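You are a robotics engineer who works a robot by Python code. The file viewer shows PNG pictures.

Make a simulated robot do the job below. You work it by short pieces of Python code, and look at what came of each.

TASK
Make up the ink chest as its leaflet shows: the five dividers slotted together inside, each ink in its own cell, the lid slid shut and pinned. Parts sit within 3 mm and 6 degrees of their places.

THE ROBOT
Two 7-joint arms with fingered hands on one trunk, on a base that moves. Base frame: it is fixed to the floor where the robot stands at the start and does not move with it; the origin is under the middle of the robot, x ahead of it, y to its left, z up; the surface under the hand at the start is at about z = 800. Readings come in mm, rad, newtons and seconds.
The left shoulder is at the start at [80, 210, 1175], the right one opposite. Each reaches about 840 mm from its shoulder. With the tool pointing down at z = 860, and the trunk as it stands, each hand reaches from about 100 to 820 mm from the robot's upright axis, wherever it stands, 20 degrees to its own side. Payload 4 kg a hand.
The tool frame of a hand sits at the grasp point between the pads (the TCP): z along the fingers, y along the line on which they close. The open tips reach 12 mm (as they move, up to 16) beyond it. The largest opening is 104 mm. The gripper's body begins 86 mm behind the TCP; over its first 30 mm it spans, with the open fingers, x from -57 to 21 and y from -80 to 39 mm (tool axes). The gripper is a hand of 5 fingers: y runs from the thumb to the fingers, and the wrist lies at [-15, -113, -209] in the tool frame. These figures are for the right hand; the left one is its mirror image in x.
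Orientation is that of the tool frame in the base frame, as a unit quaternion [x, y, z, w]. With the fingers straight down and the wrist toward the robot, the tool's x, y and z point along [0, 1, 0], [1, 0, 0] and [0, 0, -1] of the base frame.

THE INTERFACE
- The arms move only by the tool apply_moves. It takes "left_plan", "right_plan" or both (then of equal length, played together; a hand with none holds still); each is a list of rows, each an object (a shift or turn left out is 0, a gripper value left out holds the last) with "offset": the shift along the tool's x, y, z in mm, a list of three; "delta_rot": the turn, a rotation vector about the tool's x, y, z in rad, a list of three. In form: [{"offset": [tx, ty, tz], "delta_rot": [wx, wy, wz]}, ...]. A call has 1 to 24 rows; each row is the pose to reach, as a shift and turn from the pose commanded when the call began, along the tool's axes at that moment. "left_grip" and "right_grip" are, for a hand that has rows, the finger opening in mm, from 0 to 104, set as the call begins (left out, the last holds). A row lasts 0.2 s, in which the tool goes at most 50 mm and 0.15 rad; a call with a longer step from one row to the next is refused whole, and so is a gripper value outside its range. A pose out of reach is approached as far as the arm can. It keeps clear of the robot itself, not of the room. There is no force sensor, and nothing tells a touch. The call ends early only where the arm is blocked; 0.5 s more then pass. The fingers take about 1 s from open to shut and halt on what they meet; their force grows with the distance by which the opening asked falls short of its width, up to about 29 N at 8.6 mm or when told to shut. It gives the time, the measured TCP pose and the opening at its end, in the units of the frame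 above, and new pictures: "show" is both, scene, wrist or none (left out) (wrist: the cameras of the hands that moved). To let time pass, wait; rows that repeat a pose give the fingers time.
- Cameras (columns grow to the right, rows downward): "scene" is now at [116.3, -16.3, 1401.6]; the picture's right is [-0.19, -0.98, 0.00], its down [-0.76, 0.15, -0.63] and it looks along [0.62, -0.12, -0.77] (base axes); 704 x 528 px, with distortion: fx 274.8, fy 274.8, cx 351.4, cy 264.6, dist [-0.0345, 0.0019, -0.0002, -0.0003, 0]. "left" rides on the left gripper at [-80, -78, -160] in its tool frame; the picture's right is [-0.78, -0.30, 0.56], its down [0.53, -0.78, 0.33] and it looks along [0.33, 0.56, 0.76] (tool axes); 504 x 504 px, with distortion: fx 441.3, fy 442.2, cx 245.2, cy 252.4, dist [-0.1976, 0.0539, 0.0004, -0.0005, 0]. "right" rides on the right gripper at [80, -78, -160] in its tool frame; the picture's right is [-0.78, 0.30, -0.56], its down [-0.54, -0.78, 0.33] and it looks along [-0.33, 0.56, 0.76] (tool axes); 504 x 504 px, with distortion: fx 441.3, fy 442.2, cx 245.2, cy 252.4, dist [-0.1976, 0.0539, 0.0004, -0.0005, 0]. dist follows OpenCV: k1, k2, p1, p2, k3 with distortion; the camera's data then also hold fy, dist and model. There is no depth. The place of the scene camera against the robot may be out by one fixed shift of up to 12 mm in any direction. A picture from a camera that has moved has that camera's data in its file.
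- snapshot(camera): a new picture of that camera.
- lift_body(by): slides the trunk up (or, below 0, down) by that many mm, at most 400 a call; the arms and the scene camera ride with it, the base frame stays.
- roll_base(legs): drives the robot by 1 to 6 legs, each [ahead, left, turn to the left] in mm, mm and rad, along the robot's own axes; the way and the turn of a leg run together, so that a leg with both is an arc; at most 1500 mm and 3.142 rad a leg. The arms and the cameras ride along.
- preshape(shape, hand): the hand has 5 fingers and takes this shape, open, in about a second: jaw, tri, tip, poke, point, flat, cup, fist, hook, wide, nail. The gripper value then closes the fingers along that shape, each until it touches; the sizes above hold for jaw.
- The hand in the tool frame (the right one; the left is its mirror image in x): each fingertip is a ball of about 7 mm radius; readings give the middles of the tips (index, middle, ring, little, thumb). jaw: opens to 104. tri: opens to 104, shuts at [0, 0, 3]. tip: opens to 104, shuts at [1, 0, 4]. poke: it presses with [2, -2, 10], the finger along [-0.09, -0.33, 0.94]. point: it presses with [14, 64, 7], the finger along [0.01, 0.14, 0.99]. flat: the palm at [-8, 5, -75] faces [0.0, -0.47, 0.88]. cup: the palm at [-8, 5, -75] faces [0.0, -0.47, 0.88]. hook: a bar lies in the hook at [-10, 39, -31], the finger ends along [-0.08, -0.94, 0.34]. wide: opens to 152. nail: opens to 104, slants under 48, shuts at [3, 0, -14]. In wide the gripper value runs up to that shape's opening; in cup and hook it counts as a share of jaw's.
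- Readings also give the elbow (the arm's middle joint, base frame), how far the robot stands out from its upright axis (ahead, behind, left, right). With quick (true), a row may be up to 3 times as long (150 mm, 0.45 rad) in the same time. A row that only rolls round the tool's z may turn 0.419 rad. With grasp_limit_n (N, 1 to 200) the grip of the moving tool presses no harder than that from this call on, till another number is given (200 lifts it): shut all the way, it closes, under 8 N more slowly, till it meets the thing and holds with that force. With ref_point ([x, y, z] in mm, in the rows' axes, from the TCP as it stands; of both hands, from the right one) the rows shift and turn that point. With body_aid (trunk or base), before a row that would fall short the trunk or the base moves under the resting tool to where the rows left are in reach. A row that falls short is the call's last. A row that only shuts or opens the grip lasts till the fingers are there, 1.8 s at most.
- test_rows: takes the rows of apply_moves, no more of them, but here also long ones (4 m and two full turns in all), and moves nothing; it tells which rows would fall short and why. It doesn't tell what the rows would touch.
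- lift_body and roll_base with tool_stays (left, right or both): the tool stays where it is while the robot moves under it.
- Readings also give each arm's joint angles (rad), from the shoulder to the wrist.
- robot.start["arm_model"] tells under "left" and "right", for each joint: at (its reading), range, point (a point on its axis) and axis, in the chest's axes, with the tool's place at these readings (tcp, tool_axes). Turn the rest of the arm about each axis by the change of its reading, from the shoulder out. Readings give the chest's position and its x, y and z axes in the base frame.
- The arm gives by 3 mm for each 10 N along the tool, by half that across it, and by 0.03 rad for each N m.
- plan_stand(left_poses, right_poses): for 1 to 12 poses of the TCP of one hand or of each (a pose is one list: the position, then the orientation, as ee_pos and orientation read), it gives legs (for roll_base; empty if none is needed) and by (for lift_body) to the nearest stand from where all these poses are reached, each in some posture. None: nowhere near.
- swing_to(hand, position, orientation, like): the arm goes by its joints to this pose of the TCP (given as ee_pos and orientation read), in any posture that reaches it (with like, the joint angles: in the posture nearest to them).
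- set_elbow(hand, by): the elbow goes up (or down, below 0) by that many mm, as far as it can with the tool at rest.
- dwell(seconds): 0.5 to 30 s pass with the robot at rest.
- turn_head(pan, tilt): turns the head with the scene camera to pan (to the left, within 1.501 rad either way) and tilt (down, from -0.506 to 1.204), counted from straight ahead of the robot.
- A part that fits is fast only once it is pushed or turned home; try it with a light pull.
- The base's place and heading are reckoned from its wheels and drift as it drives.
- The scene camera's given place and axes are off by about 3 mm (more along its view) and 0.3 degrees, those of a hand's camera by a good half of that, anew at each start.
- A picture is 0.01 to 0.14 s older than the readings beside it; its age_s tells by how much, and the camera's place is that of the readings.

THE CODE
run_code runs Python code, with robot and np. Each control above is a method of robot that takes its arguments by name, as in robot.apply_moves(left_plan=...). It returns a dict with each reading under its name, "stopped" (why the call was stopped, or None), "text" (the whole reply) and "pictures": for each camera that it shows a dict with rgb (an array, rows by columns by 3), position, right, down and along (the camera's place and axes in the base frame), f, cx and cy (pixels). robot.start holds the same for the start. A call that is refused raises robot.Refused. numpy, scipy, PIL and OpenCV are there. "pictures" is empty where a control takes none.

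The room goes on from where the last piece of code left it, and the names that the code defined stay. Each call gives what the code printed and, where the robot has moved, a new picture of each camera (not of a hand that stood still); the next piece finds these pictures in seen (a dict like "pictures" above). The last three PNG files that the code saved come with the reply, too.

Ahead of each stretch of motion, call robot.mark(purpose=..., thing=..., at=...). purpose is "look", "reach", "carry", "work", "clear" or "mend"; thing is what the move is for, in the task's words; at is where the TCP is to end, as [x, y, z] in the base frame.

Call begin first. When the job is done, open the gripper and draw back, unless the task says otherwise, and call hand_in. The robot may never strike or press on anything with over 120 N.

Request:
begin()

```text
The code runs in /workdir/runs/start0.
time: 0.0
left_ee_pos: [451.7, 202.2, 1147.2]
left_orientation: [0.707, 0.707, -0.001, 0.0]
left_finger_gap: 103.8
left_shape: jaw
left_fingertips: [[-5.8, 57.9, 2.8], [11.3, 60.0, 4.0], [27.5, 59.6, 0.7], [43.2, 57.3, -18.5], [0.1, -58.2, 2.1]]
left_joint angles: [0.775, 1.541, -0.742, 1.915, 1.197, -2.014, 0.843]
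left_elbow: [284.7, 425.9, 1151.3]
right_ee_pos: [507.0, -305.6, 1152.6]
right_orientation: [0.707, 0.707, -0.001, -0.001]
right_finger_gap: 103.6
right_shape: jaw
right_fingertips: [[5.5, 57.8, 2.6], [-10.9, 58.6, 3.7], [-28.0, 59.8, 0.3], [-43.4, 56.8, -19.3], [0.1, -59.1, 2.1]]
right_joint angles: [0.791, 1.391, -0.536, 1.644, 0.944, -2.014, 0.34]
right_elbow: [276.9, -426.7, 1100.8]
trunk travel left (down, up): [-550.0, 290.0]
robot x, y, heading: [1.5, -1.0, 0.003]
stands out: [583.0, 270.0, 506.0, 498.0]
chest position: [2.9, -0.3, 1176.3]
chest axes: [[1.0, 0.0, -0.0027], [0.0, 1.0, 0.0002], [0.0027, -0.0002, 1.0]]
head pan, tilt: [-0.192, 0.883]
at 0 s; pictures: scene, right, left
```

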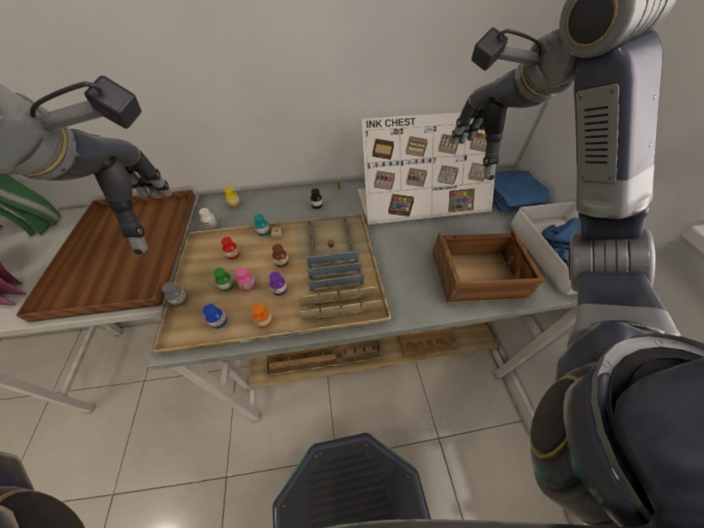

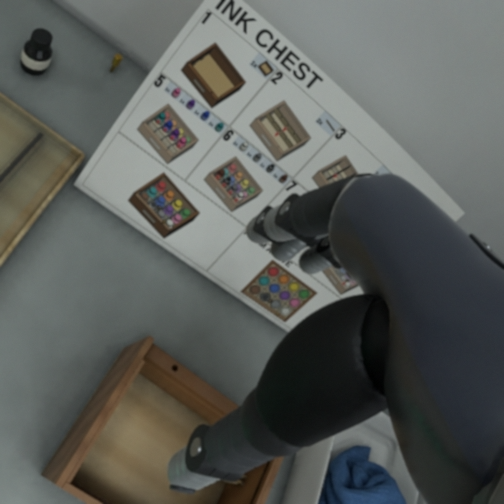

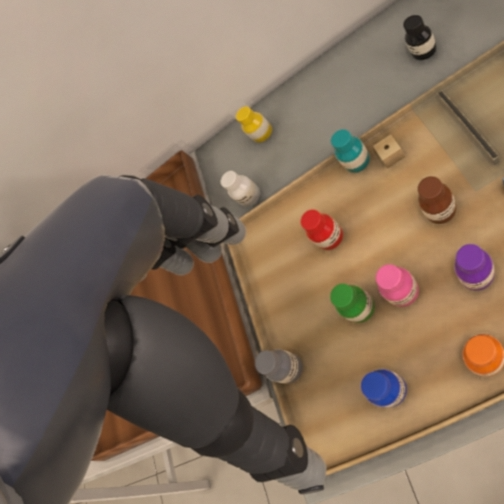

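```python
import os, cv2
from PIL import Image
print(os.getcwd())
S=robot.start
print(S.keys())
print(S['text'])
print(S['arm_model'])
for k,p in S['pictures'].items():
    print(k,{a:(b if a!='rgb' else b.shape) for a,b in p.items()})
def crop(p,x0,y0,x1,y1,s,name):
    im=p['rgb'] if isinstance(p,dict) else p
    c=im[y0:y1,x0:x1]
    c=cv2.resize(c,None,fx=s,fy=s,interpolation=cv2.INTER_CUBIC)
    Image.fromarray(c).save(name)
P0=S['pictures']
crop(P0['scene'],140,170,420,380,4,'a.png')
crop(P0['scene'],340,100,580,320,5,'b.png')
crop(P0['right'],60,0,400,340,3.5,'c.png')
```

```text
/workdir/runs/start0
dict_keys(['stopped', 'text', 'time', 'left_ee_pos', 'left_orientation', 'left_finger_gap', 'left_shape', 'left_fingertips', 'left_joint angles', 'left_elbow', 'right_ee_pos', 'right_orientation', 'right_finger_gap', 'right_shape', 'right_fingertips', 'right_joint angles', 'right_elbow', 'trunk travel left (down, up)', 'robot x, y, heading', 'stands out', 'chest position', 'chest axes', 'head pan, tilt', 'pictures', 'arm_model'])
time: 0.0
left_ee_pos: [451.7, 202.2, 1147.2]
left_orientation: [0.707, 0.707, -0.001, 0.0]
left_finger_gap: 103.8
left_shape: jaw
left_fingertips: [[-5.8, 57.9, 2.8], [11.3, 60.0, 4.0], [27.5, 59.6, 0.7], [43.2, 57.3, -18.5], [0.1, -58.2, 2.1]]
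left_joint angles: [0.775, 1.541, -0.742, 1.915, 1.197, -2.014, 0.843]
left_elbow: [284.7, 425.9, 1151.3]
right_ee_pos: [507.0, -305.6, 1152.6]
right_orientation: [0.707, 0.707, -0.001, -0.001]
right_finger_gap: 103.6
right_shape: jaw
right_fingertips: [[5.5, 57.8, 2.6], [-10.9, 58.6, 3.7], [-28.0, 59.8, 0.3], [-43.4, 56.8, -19.3], [0.1, -59.1, 2.1]]
right_joint angles: [0.791, 1.391, -0.536, 1.644, 0.944, -2.014, 0.34]
right_elbow: [276.9, -426.7, 1100.8]
trunk travel left (down, up): [-550.0, 290.0]
robot x, y, heading: [1.5, -1.0, 0.003]
stands out: [583.0, 270.0, 506.0, 498.0]
chest position: [2.9, -0.3, 1176.3]
chest axes: [[1.0, 0.0, -0.0027], [0.0, 1.0, 0.0002], [0.0027, -0.0002, 1.0]]
head pan, tilt: [-0.192, 0.883]
{'left': {'at': [0.77562, 1.54043, -0.74176, 1.91375, 1.19712, -2.01411, 0.84334], 'range': [[-1.8675, 1.8675], [-1.15192, 2.16421], [-2.56563, 2.56563], [0.03491, 2.56563], [-2.86234, 2.86234], [-2.00713, 2.00713], [-3.00197, 3.00197]], 'point': [[76.7, 210.2, 70.3], [76.8, 210.2, 0.3], [141.1, 273.2, -2.3], [281.2, 429.5, -23.1], [285.5, 354.7, 40.2], [330.1, 217.1, 184.0], [372.5, 217.1, 128.3]], 'axis': [[-0.0027, 0.0002, 1.0], [0.7002, -0.714, 0.002], [-0.7137, -0.6998, 0.0286], [0.5034, -0.5409, -0.6738], [-0.2187, 0.6747, -0.705], [-0.5945, -0.665, -0.452], [-0.6052, 0.0, 0.7961]], 'slides': [False, False, False, False, False, False, False], 'tcp': [444.4, 202.1, -24.8], 'tool_axes': [[0.0, 1.0, 0.0], [1.0, 0.0, 0.0042], [0.0042, 0.0, -1.0]]}, 'right': {'at': [0.79063, 1.39033, -0.53634, 1.6434, 0.9437, -2.01446, 0.33964], 'range': [[-1.8675, 1.8675], [-1.15192, 2.16421], [-2.56563, 2.56563], [0.03491, 2.56563], [-2.86234, 2.86234], [-2.00713, 2.00713], [-3.00197, 3.00197]], 'point': [[76.7, -209.8, 70.3], [76.8, -209.8, 0.3], [139.2, -272.7, -15.6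], [275.2, -424.6, -69.8], [300.8, -382.2, 14.8], [386.1, -321.0, 189.7], [428.5, -320.9, 134.0]], 'axis': [[0.0027, -0.0002, -1.0], [-0.7108, -0.7034, -0.0018], [0.6925, -0.6993, -0.1774], [-0.5478, -0.6697, 0.5014], [0.418, 0.3, 0.8575], [0.2654, -0.9431, 0.2006], [0.6053, 0.001, -0.796]], 'slides': [False, False, False, False, False, False, False], 'tcp': [500.5, -305.7, -19.0], 'tool_axes': [[-0.0002, 1.0, 0.0011], [1.0, 0.0002, 0.0044], [0.0044, 0.0011, -1.0]]}}
scene {'position': array([ 116.3,  -16.3, 1401.6]), 'right': array([-1.904e-01, -9.817e-01,  3.000e-04]), 'down': array([-0.7606,  0.1474, -0.6322]), 'along': array([ 0.6206, -0.1207, -0.7748]), 'f': 274.8, 'cx': 351.4, 'cy': 264.6, 'fy': 274.8, 'dist': array([-0.0345,  0.0019, -0.0002, -0.0003,  0.    ]), 'model': 'radial', 'age_s': 0.039, 'rgb': (528, 704, 3)}
right {'position': array([ 430. , -224.6, 1314.5]), 'right': array([ 0.2975, -0.7768,  0.5551]), 'down': array([-0.7773, -0.5347, -0.3315]), 'along': array([ 0.5543, -0.333 , -0.7628]), 'f': 441.3, 'cx': 245.2, 'cy': 252.4, 'fy': 442.2, 'dist': array([-0.1976,  0.0539,  0.0004, -0.0005,  0.    ]), 'model': 'radial', 'age_s': 0.041, 'rgb': (504, 504, 3)}
left {'position': array([ 373.4,  120.4, 1308.5]), 'right': array([-0.2957, -0.7764, -0.5565]), 'down': array([-0.7777,  0.5339, -0.3316]), 'along': array([ 0.5547,  0.3348, -0.7618]), 'f': 441.3, 'cx': 245.2, 'cy': 252.4, 'fy': 442.2, 'dist': array([-0.1976,  0.0539,  0.0004, -0.0005,  0.    ]), 'model': 'radial', 'age_s': 0.03, 'rgb': (504, 504, 3)}
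at 0 s; pictures: a.png, b.png, c.png
```

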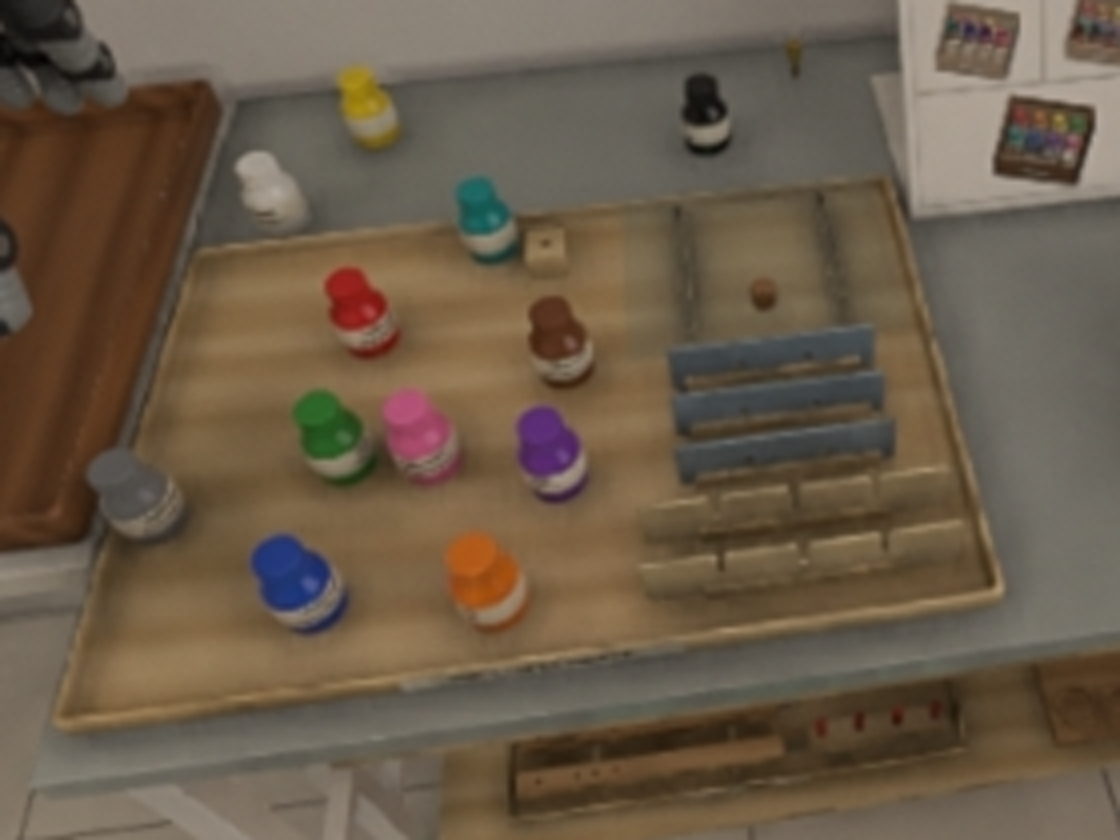

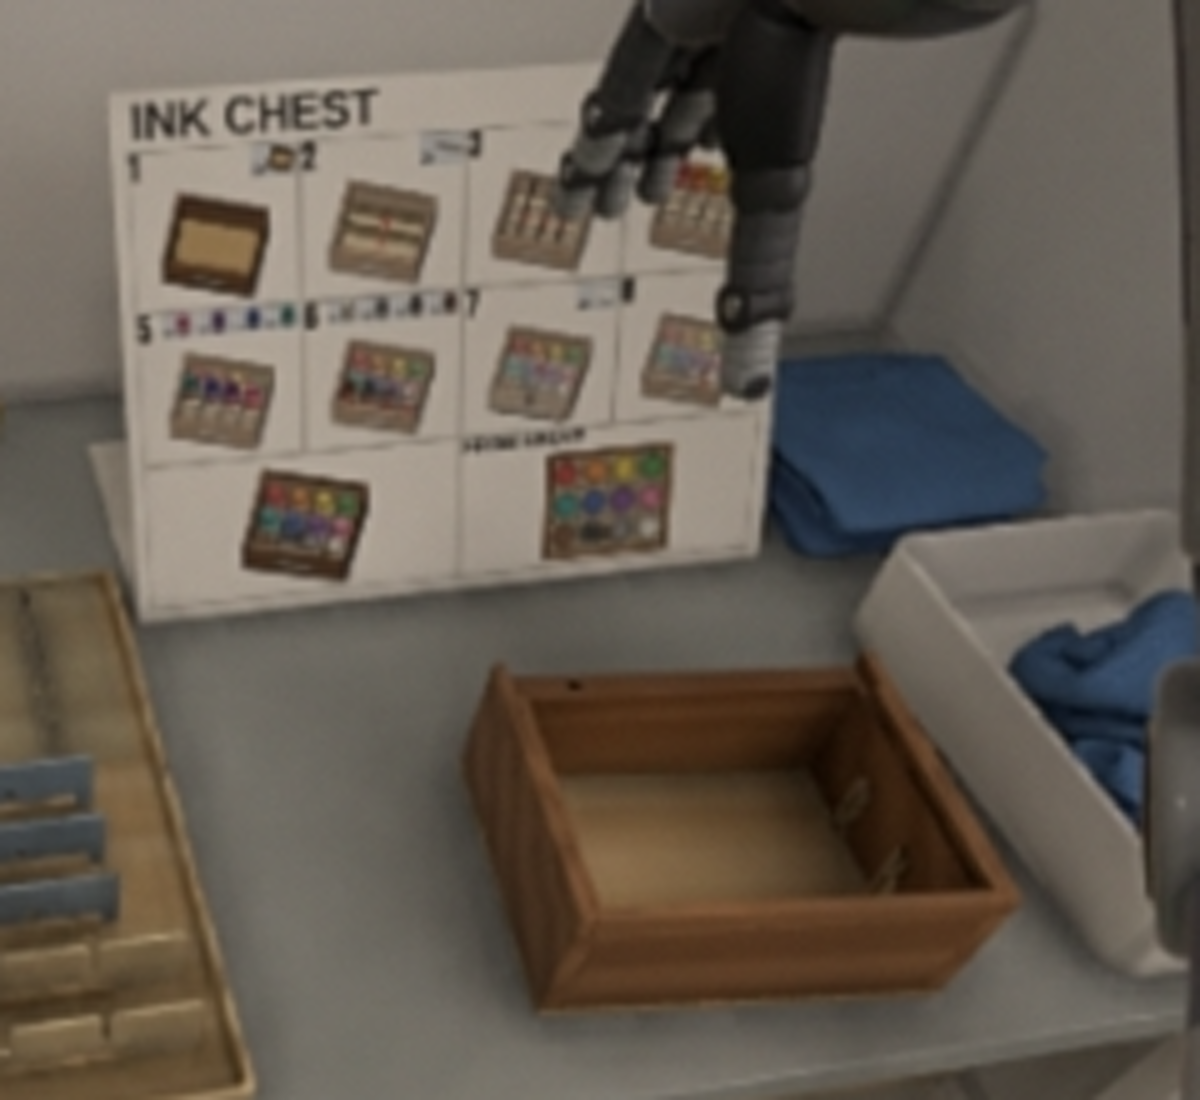

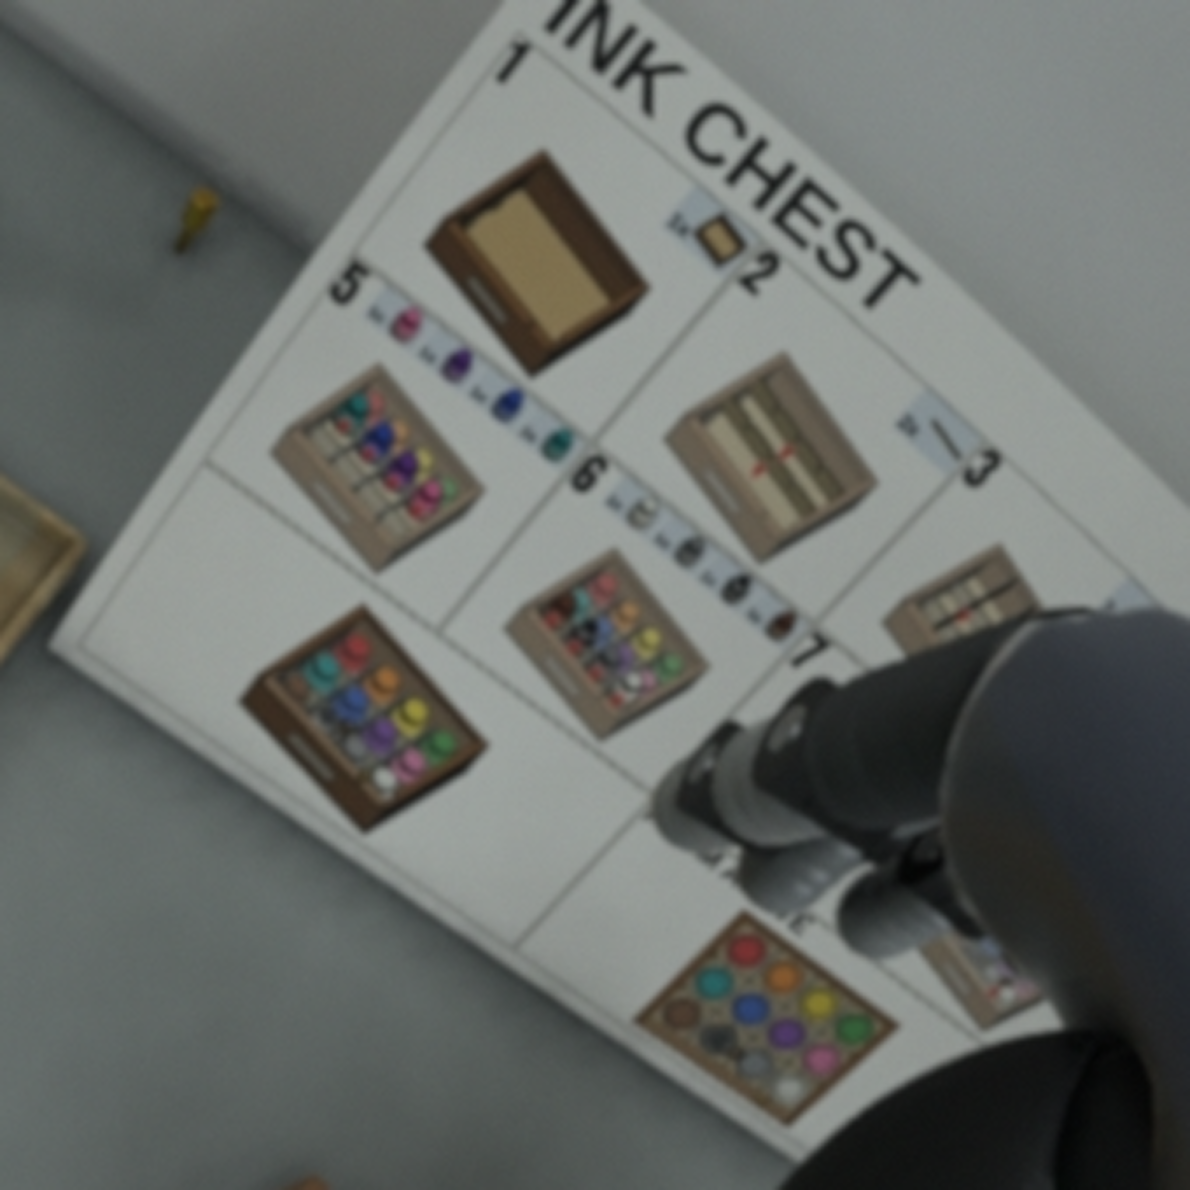

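```python
from scipy.spatial.transform import Rotation as Rot
np.set_printoptions(precision=2,suppress=True,linewidth=160)
def K(p): return np.array([[p['f'],0,p['cx']],[0,p['fy'],p['cy']],[0,0,1.]])
def Rc(p): return np.array([p['right'],p['down'],p['along']])
def ray(p,uv):
    uv=np.array(uv,float).reshape(-1,1,2)
    n=cv2.undistortPointsIter(uv,K(p),np.array(p['dist'],float),None,None,(cv2.TERM_CRITERIA_COUNT|cv2.TERM_CRITERIA_EPS,100,1e-10)).reshape(-1,2)
    d=np.c_[n,np.ones(len(n))]@Rc(p)
    d/=np.linalg.norm(d,axis=1)[:,None]
    return d if len(d)>1 else d[0]
def onz(p,uv,z):
    d=ray(p,uv); o=np.array(p['position'])
    if d.ndim==1: return o+d*(z-o[2])/d[2]
    return o+d*((z-o[2])/d[:,2])[:,None]
def proj(p,X):
    X=np.array(X,float); sh=X.shape
    c=(X.reshape(-1,3)-p['position'])@Rc(p).T
    x=c[:,0]/c[:,2]; y=c[:,1]/c[:,2]
    k1,k2,p1,p2,k3=p['dist']; r2=x*x+y*y
    f=1+k1*r2+k2*r2**2+k3*r2**3
    xd=x*f+2*p1*x*y+p2*(r2+2*x*x); yd=y*f+p1*(r2+2*y*y)+2*p2*x*y
    u=np.c_[p['f']*xd+p['cx'],p['fy']*yd+p['cy']]
    u[c[:,2]<=1]=-1e4
    return u.reshape(sh[:-1]+(2,))
def tri(obs):
    A=np.zeros((3,3));b=np.zeros(3);L=[]
    for p,uv in obs:
        d=ray(p,uv);M=np.eye(3)-np.outer(d,d);A+=M;b+=M@p['position'];L.append((M,p['position']))
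    X=np.linalg.solve(A,b)
    return X,[round(float(np.linalg.norm(M@(X-o))),2) for M,o in L]
def top(p,z,xr,yr,s=3,name=None,grid=20):
    # rectified view: up = +x, left = +y
    xs=xr[1]-(np.arange(int((xr[1]-xr[0])*s))+.5)/s; ys=yr[1]-(np.arange(int((yr[1]-yr[0])*s))+.5)/s
    Y,X=np.meshgrid(ys,xs)
    u=proj(p,np.dstack([X,Y,np.full_like(X,z)])).astype(np.float32)
    im=cv2.remap(p['rgb'],u[...,0],u[...,1],cv2.INTER_CUBIC)
    if grid:
        for x in range(int(np.ceil(xr[0]/grid))*grid,int(xr[1])+1,grid):
            r=int((xr[1]-x)*s); cv2.line(im,(0,r),(10,r),(255,255,0),1); cv2.putText(im,str(x),(12,r+4),0,.4,(255,255,0),1)
        for y in range(int(np.ceil(yr[0]/grid))*grid,int(yr[1])+1,grid):
            c=int((yr[1]-y)*s); cv2.line(im,(c,0),(c,10),(255,255,0),1); cv2.putText(im,str(y),(c-14,22),0,.4,(255,255,0),1)
        for x in range(int(np.ceil(xr[0]/grid))*grid,int(xr[1])+1,grid):
            for y in range(int(np.ceil(yr[0]/grid))*grid,int(yr[1])+1,grid):
                cv2.circle(im,(int((yr[1]-y)*s),int((xr[1]-x)*s)),1,(255,255,0),-1)
    if name: Image.fromarray(im).save(name)
    return im
def zoom(p,x0,y0,x1,y1,s,name=None,pts=None,lines=None,gain=1.0,tick=10):
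    im=p['rgb'] if isinstance(p,dict) else p
    c=cv2.resize(im[y0:y1,x0:x1],None,fx=s,fy=s,interpolation=cv2.INTER_CUBIC)
    c=np.clip(c.astype(float)*gain,0,255).astype(np.uint8)
    f=lambda u:(int(round(((u[0]-x0+.5)*s-.5)*16)),int(round(((u[1]-y0+.5)*s-.5)*16)))
    if tick:
        for x in range(-(-x0//tick)*tick,x1,tick):
            X=int((x-x0+.5)*s); cv2.line(c,(X,0),(X,8),(255,255,0),1); cv2.putText(c,str(x),(X-12,20),0,.38,(255,255,0),1)
        for y in range(-(-y0//tick)*tick,y1,tick):
            Y=int((y-y0+.5)*s); cv2.line(c,(0,Y),(8,Y),(255,255,0),1); cv2.putText(c,str(y),(10,Y+4),0,.38,(255,255,0),1)
    if pts is not None:
        for u in proj(p,np.array(pts,float).reshape(-1,3)): cv2.circle(c,f(u),40,(0,255,0),1,cv2.LINE_AA,4)
    if lines is not None:
        for L in lines:
            col=(0,255,255)
            if isinstance(L,tuple): L,col=L
            L=np.array(L,float)
            for a,b in zip(L[:-1],L[1:]):
                u=proj(p,np.linspace(a,b,10))
                if np.abs(u).max()>3000: continue
                for q,r in zip(u[:-1],u[1:]): cv2.line(c,f(q),f(r),col,1,cv2.LINE_AA,4)
    if name: Image.fromarray(c).save(name)
    return c
sc,L0,R0=P0['scene'],P0['left'],P0['right']
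print('black cap',tri([(sc,(315,191)),(L0,(414,23)),(R0,(41,37))]))
print('tray corner',tri([(sc,(362.5,215)),(R0,(84,154))]))
print('pin',tri([(sc,(338.5,182)),(R0,(118,57))]),tri([(sc,(338.5,188.5)),(R0,(111.5,71))]))
print('hole',tri([(sc,(454.5,237)),(R0,(174.5,367.5))]))
print('block',tri([(sc,(276.3,230.5)),(L0,(387,147))]))
print('red',tri([(sc,(226.3,240.5)),(L0,(311,218))]))
print('blue',tri([(sc,(209,309)),(L0,(377,386))]))
zoom(L0,200,0,504,300,4,'a.png',tick=20)
zoom(R0,20,300,320,504,4,'b.png',tick=20,gain=1.4)
zoom(sc,290,200,400,330,10,'c.png',gain=1.3)
```

```text
black cap (array([854.6 , -42.41, 868.66]), [6.13, 4.11, 2.98])
tray corner (array([ 766.33, -178.47,  829.19]), [0.16, 0.16])
pin (array([ 931.6 , -130.15,  845.42]), [1.57, 1.57]) (array([ 930.85, -130.44,  817.34]), [3.58, 3.58])
hole (array([ 565.2 , -380.4 ,  891.13]), [0.82, 0.82])
block (array([718.62,  88.71, 851.88]), [3.62, 3.62])
red (array([664.79, 209.05, 891.79]), [1.41, 1.41])
blue (array([460.94, 224.83, 893.87]), [0.03, 0.03])
at 0 s; pictures: a.png, b.png, c.png
```

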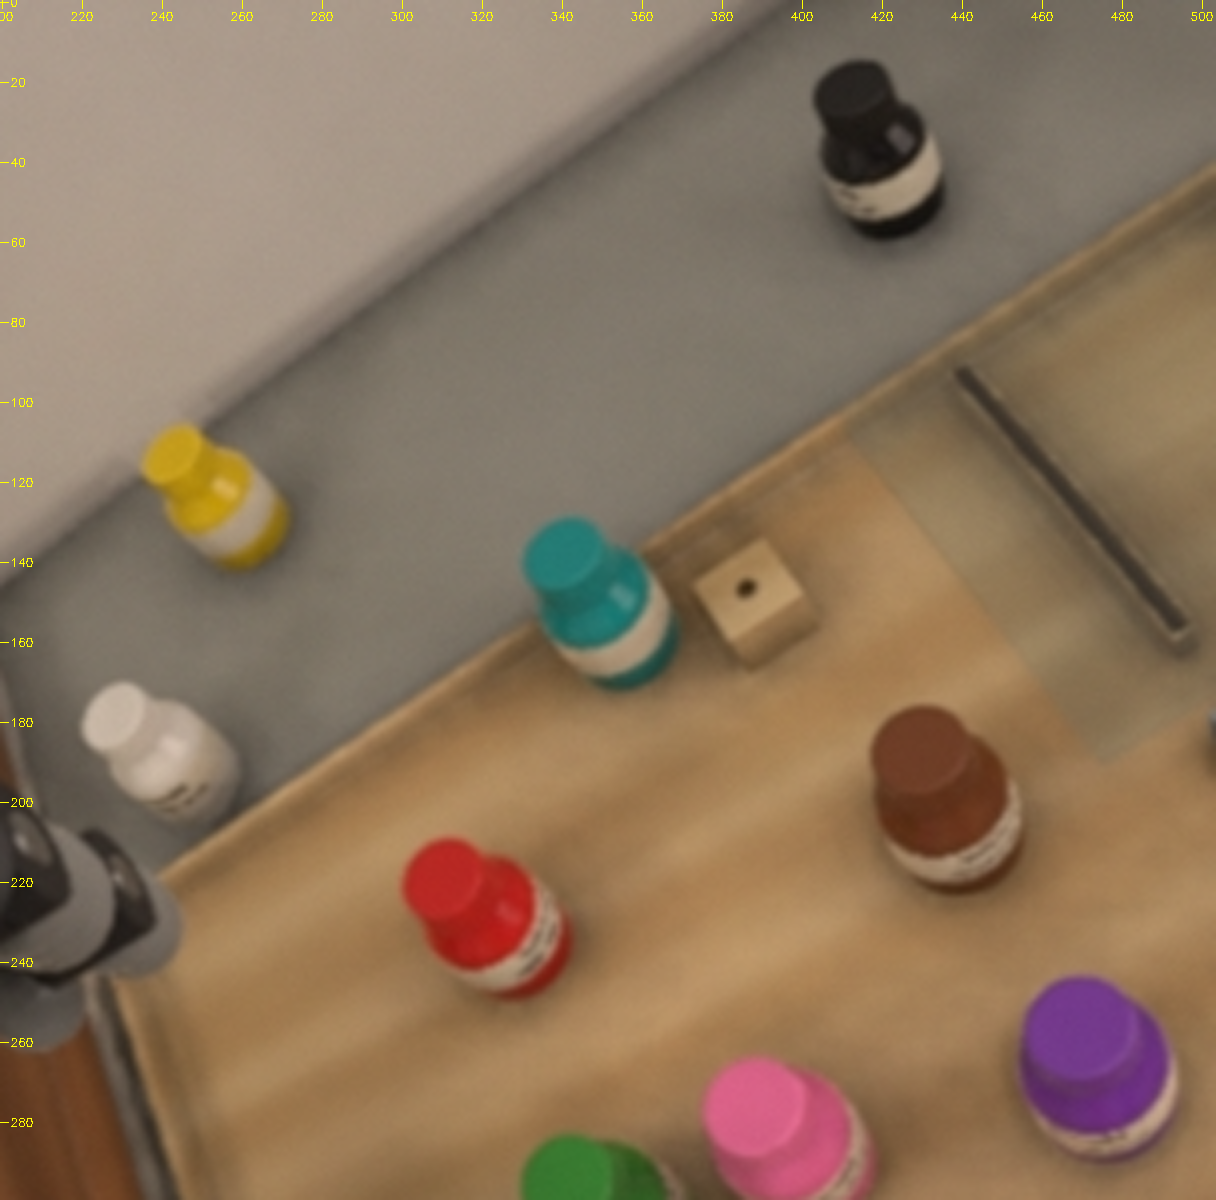

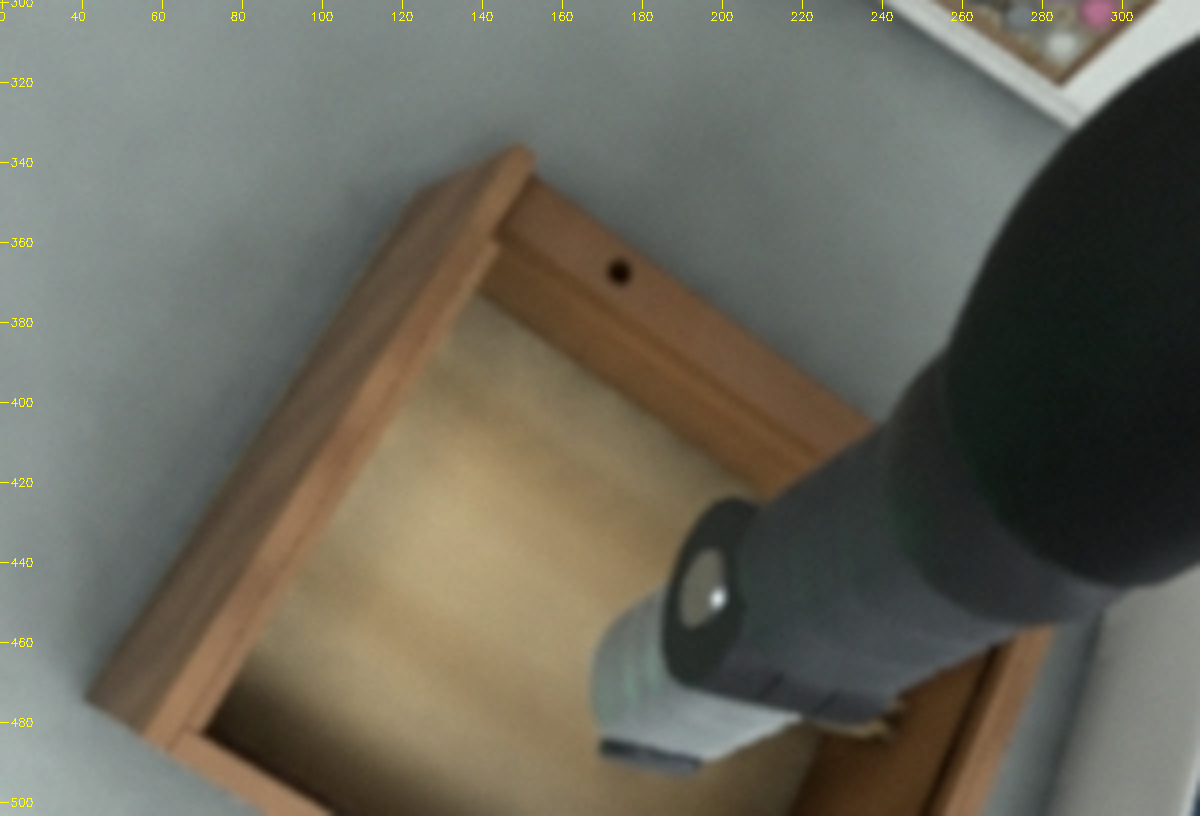

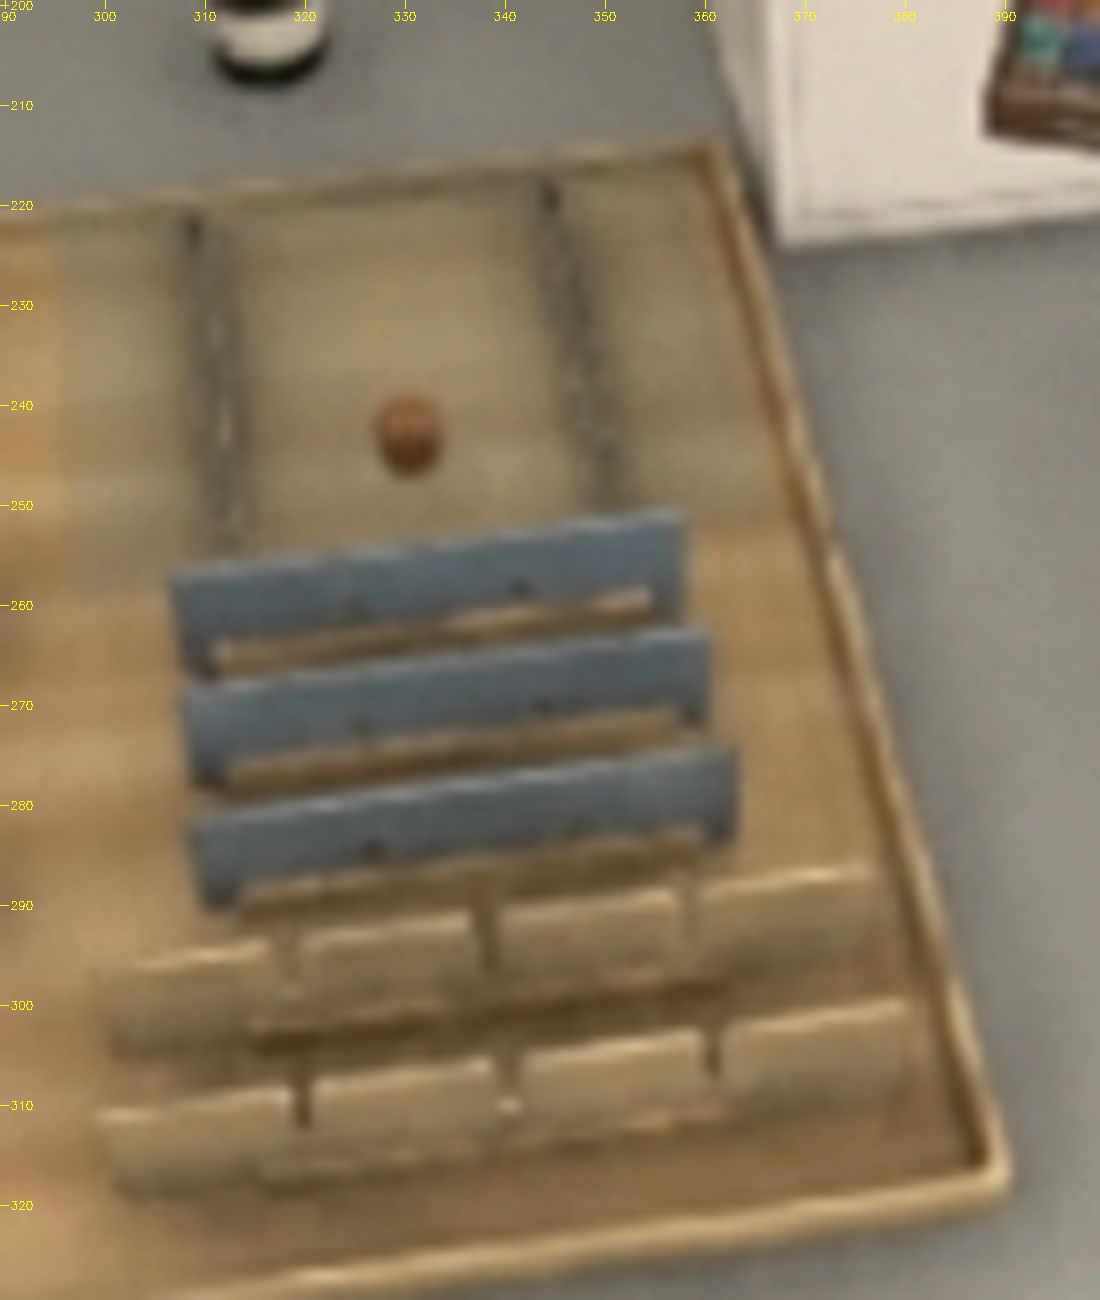

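```python
top(sc,818,(300,1050),(-750,450),1.1,'a.png',grid=50)
top(L0,818,(380,1050),(-100,420),1.8,'b.png',grid=50)
top(R0,818,(380,1050),(-700,0),1.6,'c.png',grid=50)
import inspect
for m in ['apply_moves','test_rows','plan_stand','swing_to','roll_base','lift_body','preshape','turn_head','mark','snapshot','set_elbow']:
    try: print(m,inspect.signature(getattr(robot,m)))
    except Exception as e: print(m,e)
```

```text
apply_moves (**given)
test_rows (**given)
plan_stand (**given)
swing_to (**given)
roll_base (**given)
lift_body (**given)
preshape (**given)
turn_head (**given)
mark (**given)
snapshot (**given)
set_elbow (**given)
at 0 s; pictures: a.png, b.png, c.png
```

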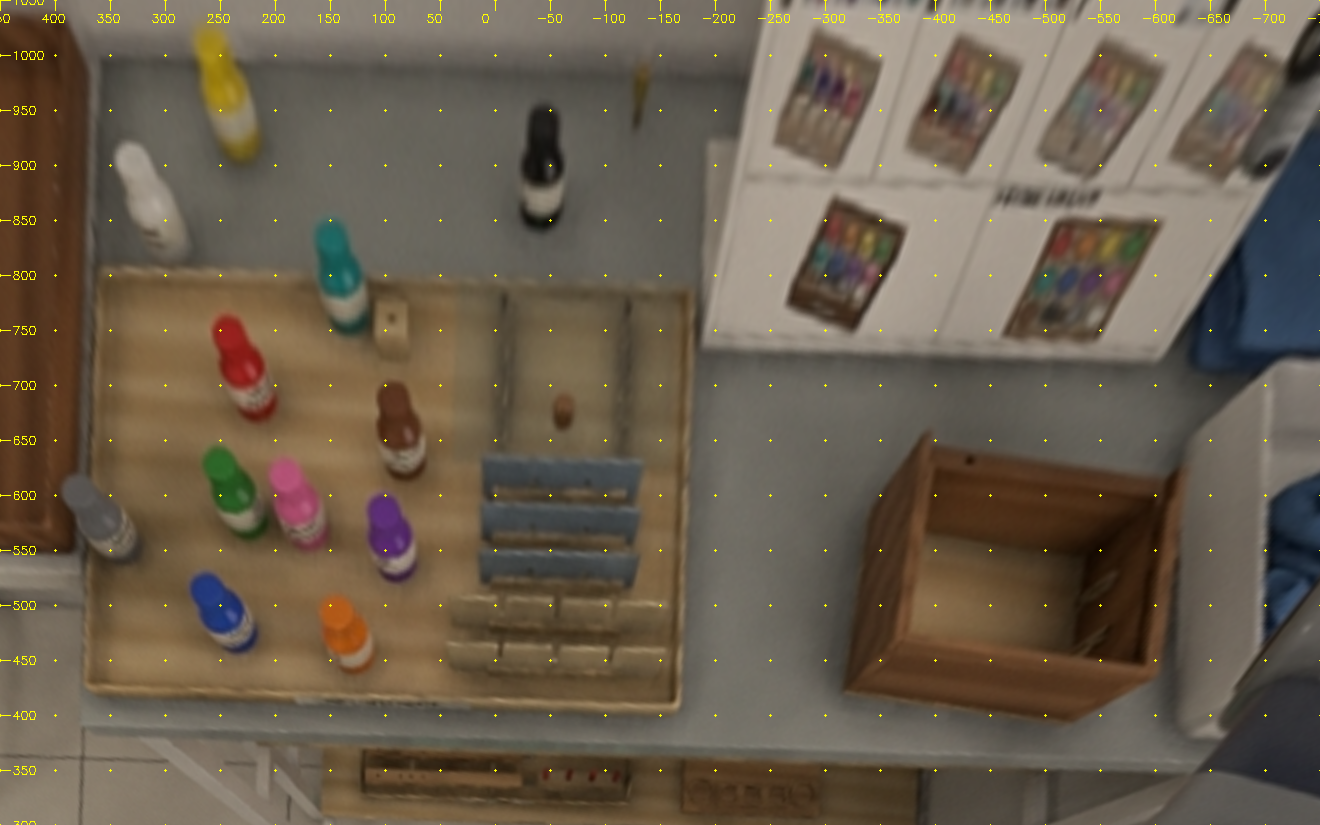

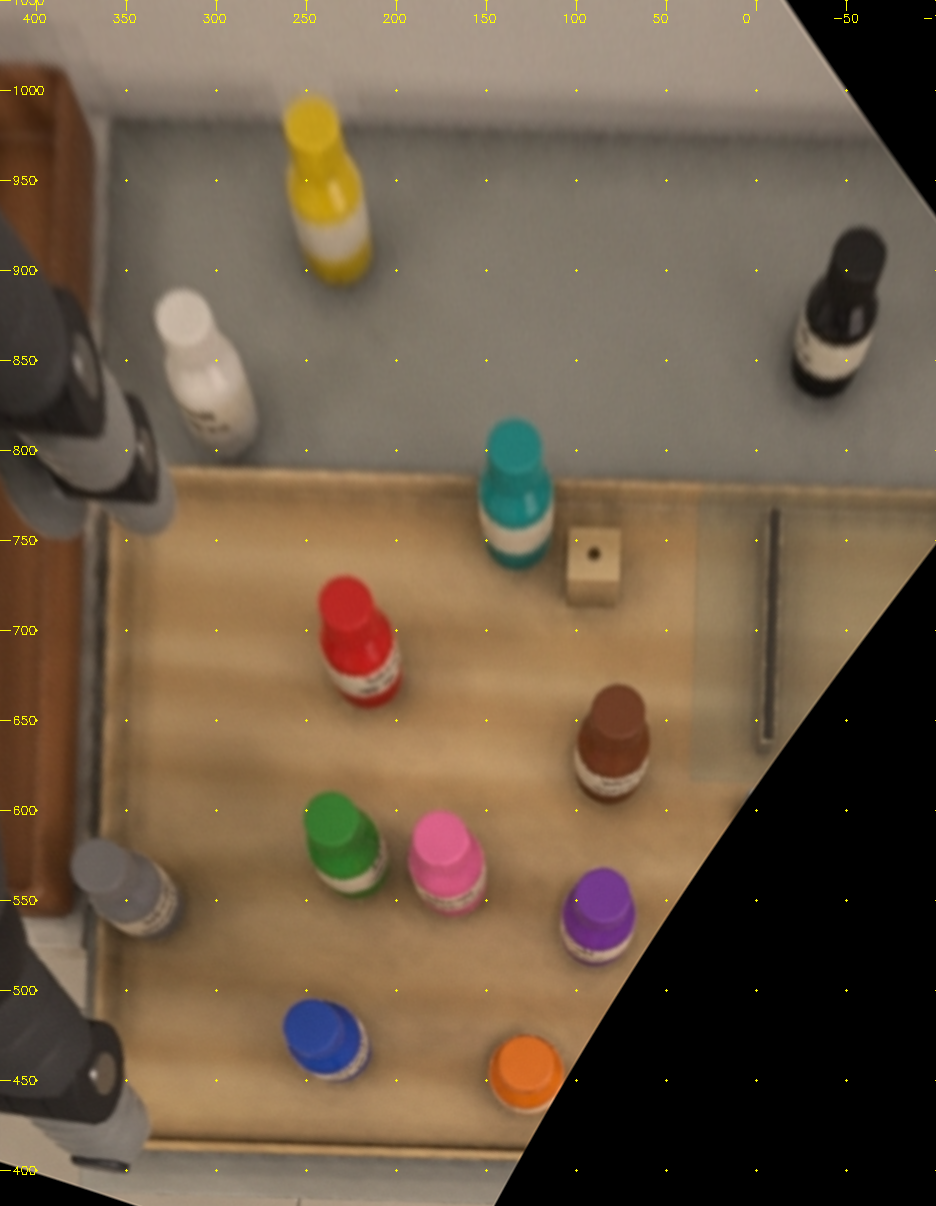

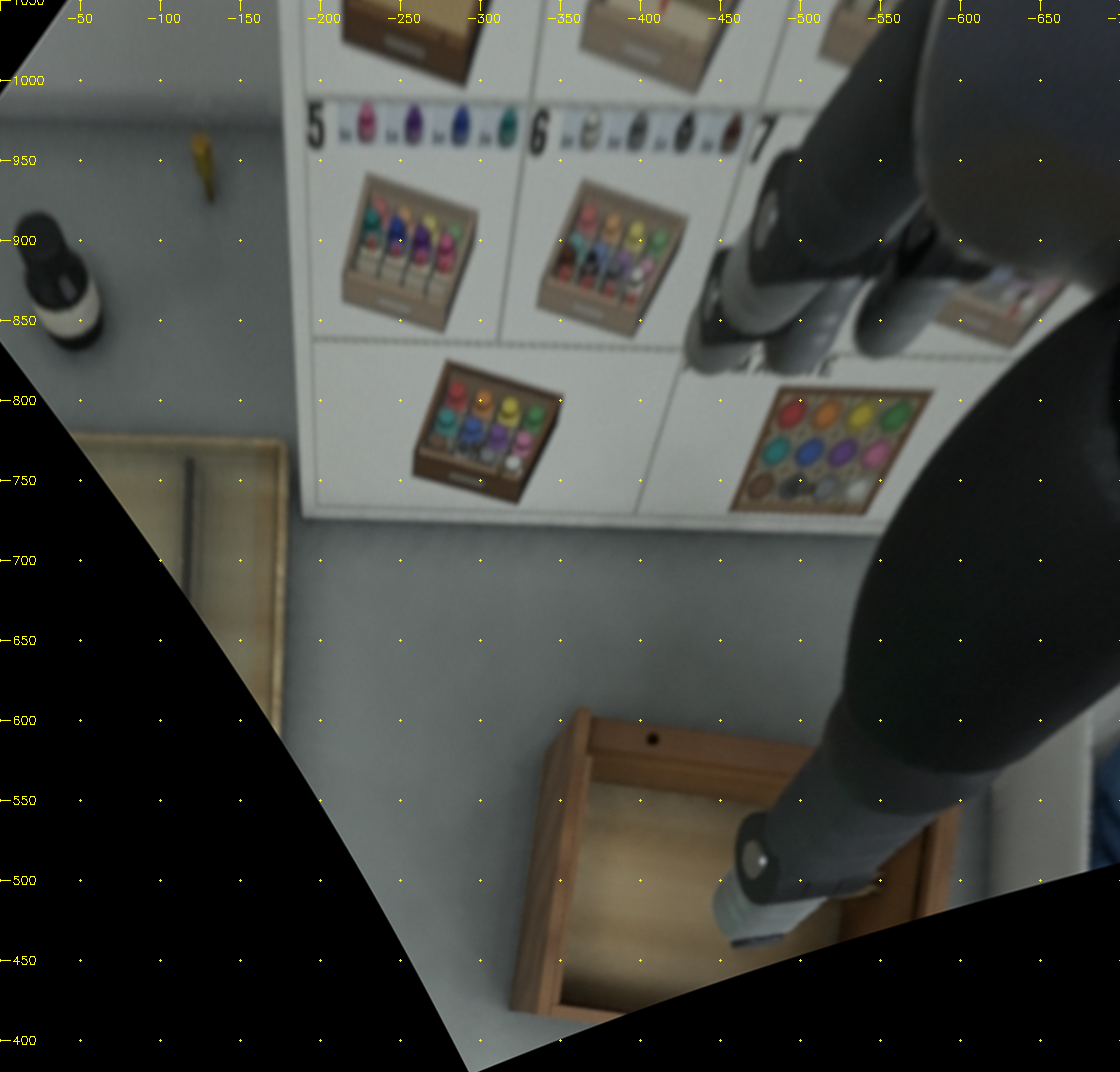

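```python
zoom(sc,140,290,600,528,2.8,'a.png',tick=20,gain=1.3)
for nm,uv in [('foot L',(256,417)),('foot R',(497,374)),('base front L',(315,443)),('base front R',(367,434)),('base L',(274,503)),('base R',(417,463)),('shelf L',(250,386)),('shelf R',(495,347)),('corner',(518,165)),('corner2',(545,100))]:
    print(nm,[onz(sc,uv,z)[:2].round() for z in (0,200,300,400,500,600,818)])
zoom(sc,420,60,704,330,4,'b.png',tick=20,gain=1.3)
```

```text
foot L [array([438., 366.]), array([392., 311.]), array([369., 284.]), array([346., 257.]), array([323., 229.]), array([300., 202.]), array([250., 143.])]
foot R [array([ 402., -818.]), array([ 362., -704.]), array([ 341., -647.]), array([ 321., -589.]), array([ 300., -532.]), array([ 280., -475.]), array([ 235., -350.])]
base front L [array([286., 111.]), array([262.,  93.]), array([250.,  84.]), array([238.,  75.]), array([226.,  66.]), array([214.,  57.]), array([187.,  37.])]
base front R [array([ 277., -118.]), array([ 254., -104.]), array([243., -97.]), array([231., -89.]), array([220., -82.]), array([208., -75.]), array([183., -59.])]
base L [array([112., 293.]), array([113., 249.]), array([113., 227.]), array([113., 205.]), array([114., 183.]), array([114., 161.]), array([115., 112.])]
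base R [array([ 131., -300.]), array([ 129., -260.]), array([ 128., -240.]), array([ 127., -219.]), array([ 126., -199.]), array([ 125., -179.]), array([ 123., -135.])]
shelf L [array([582., 397.]), array([516., 338.]), array([483., 308.]), array([449., 279.]), array([416., 249.]), array([383., 220.]), array([310., 156.])]
shelf R [array([ 535., -880.]), array([ 475., -757.]), array([ 445., -695.]), array([ 415., -634.]), array([ 385., -572.]), array([ 356., -510.]), array([ 291., -376.])]
corner [array([ 2145., -2038.]), array([ 1855., -1750.]), array([ 1711., -1605.]), array([ 1566., -1461.]), array([ 1421., -1317.]), array([ 1276., -1173.]), array([ 961., -858.])]
corner2 [array([ 3587., -3390.]), array([ 3092., -2908.]), array([ 2844., -2668.]), array([ 2597., -2427.]), array([ 2349., -2186.]), array([ 2101., -1946.]), array([ 1562., -1421.])]
at 0 s; pictures: a.png, b.png
```

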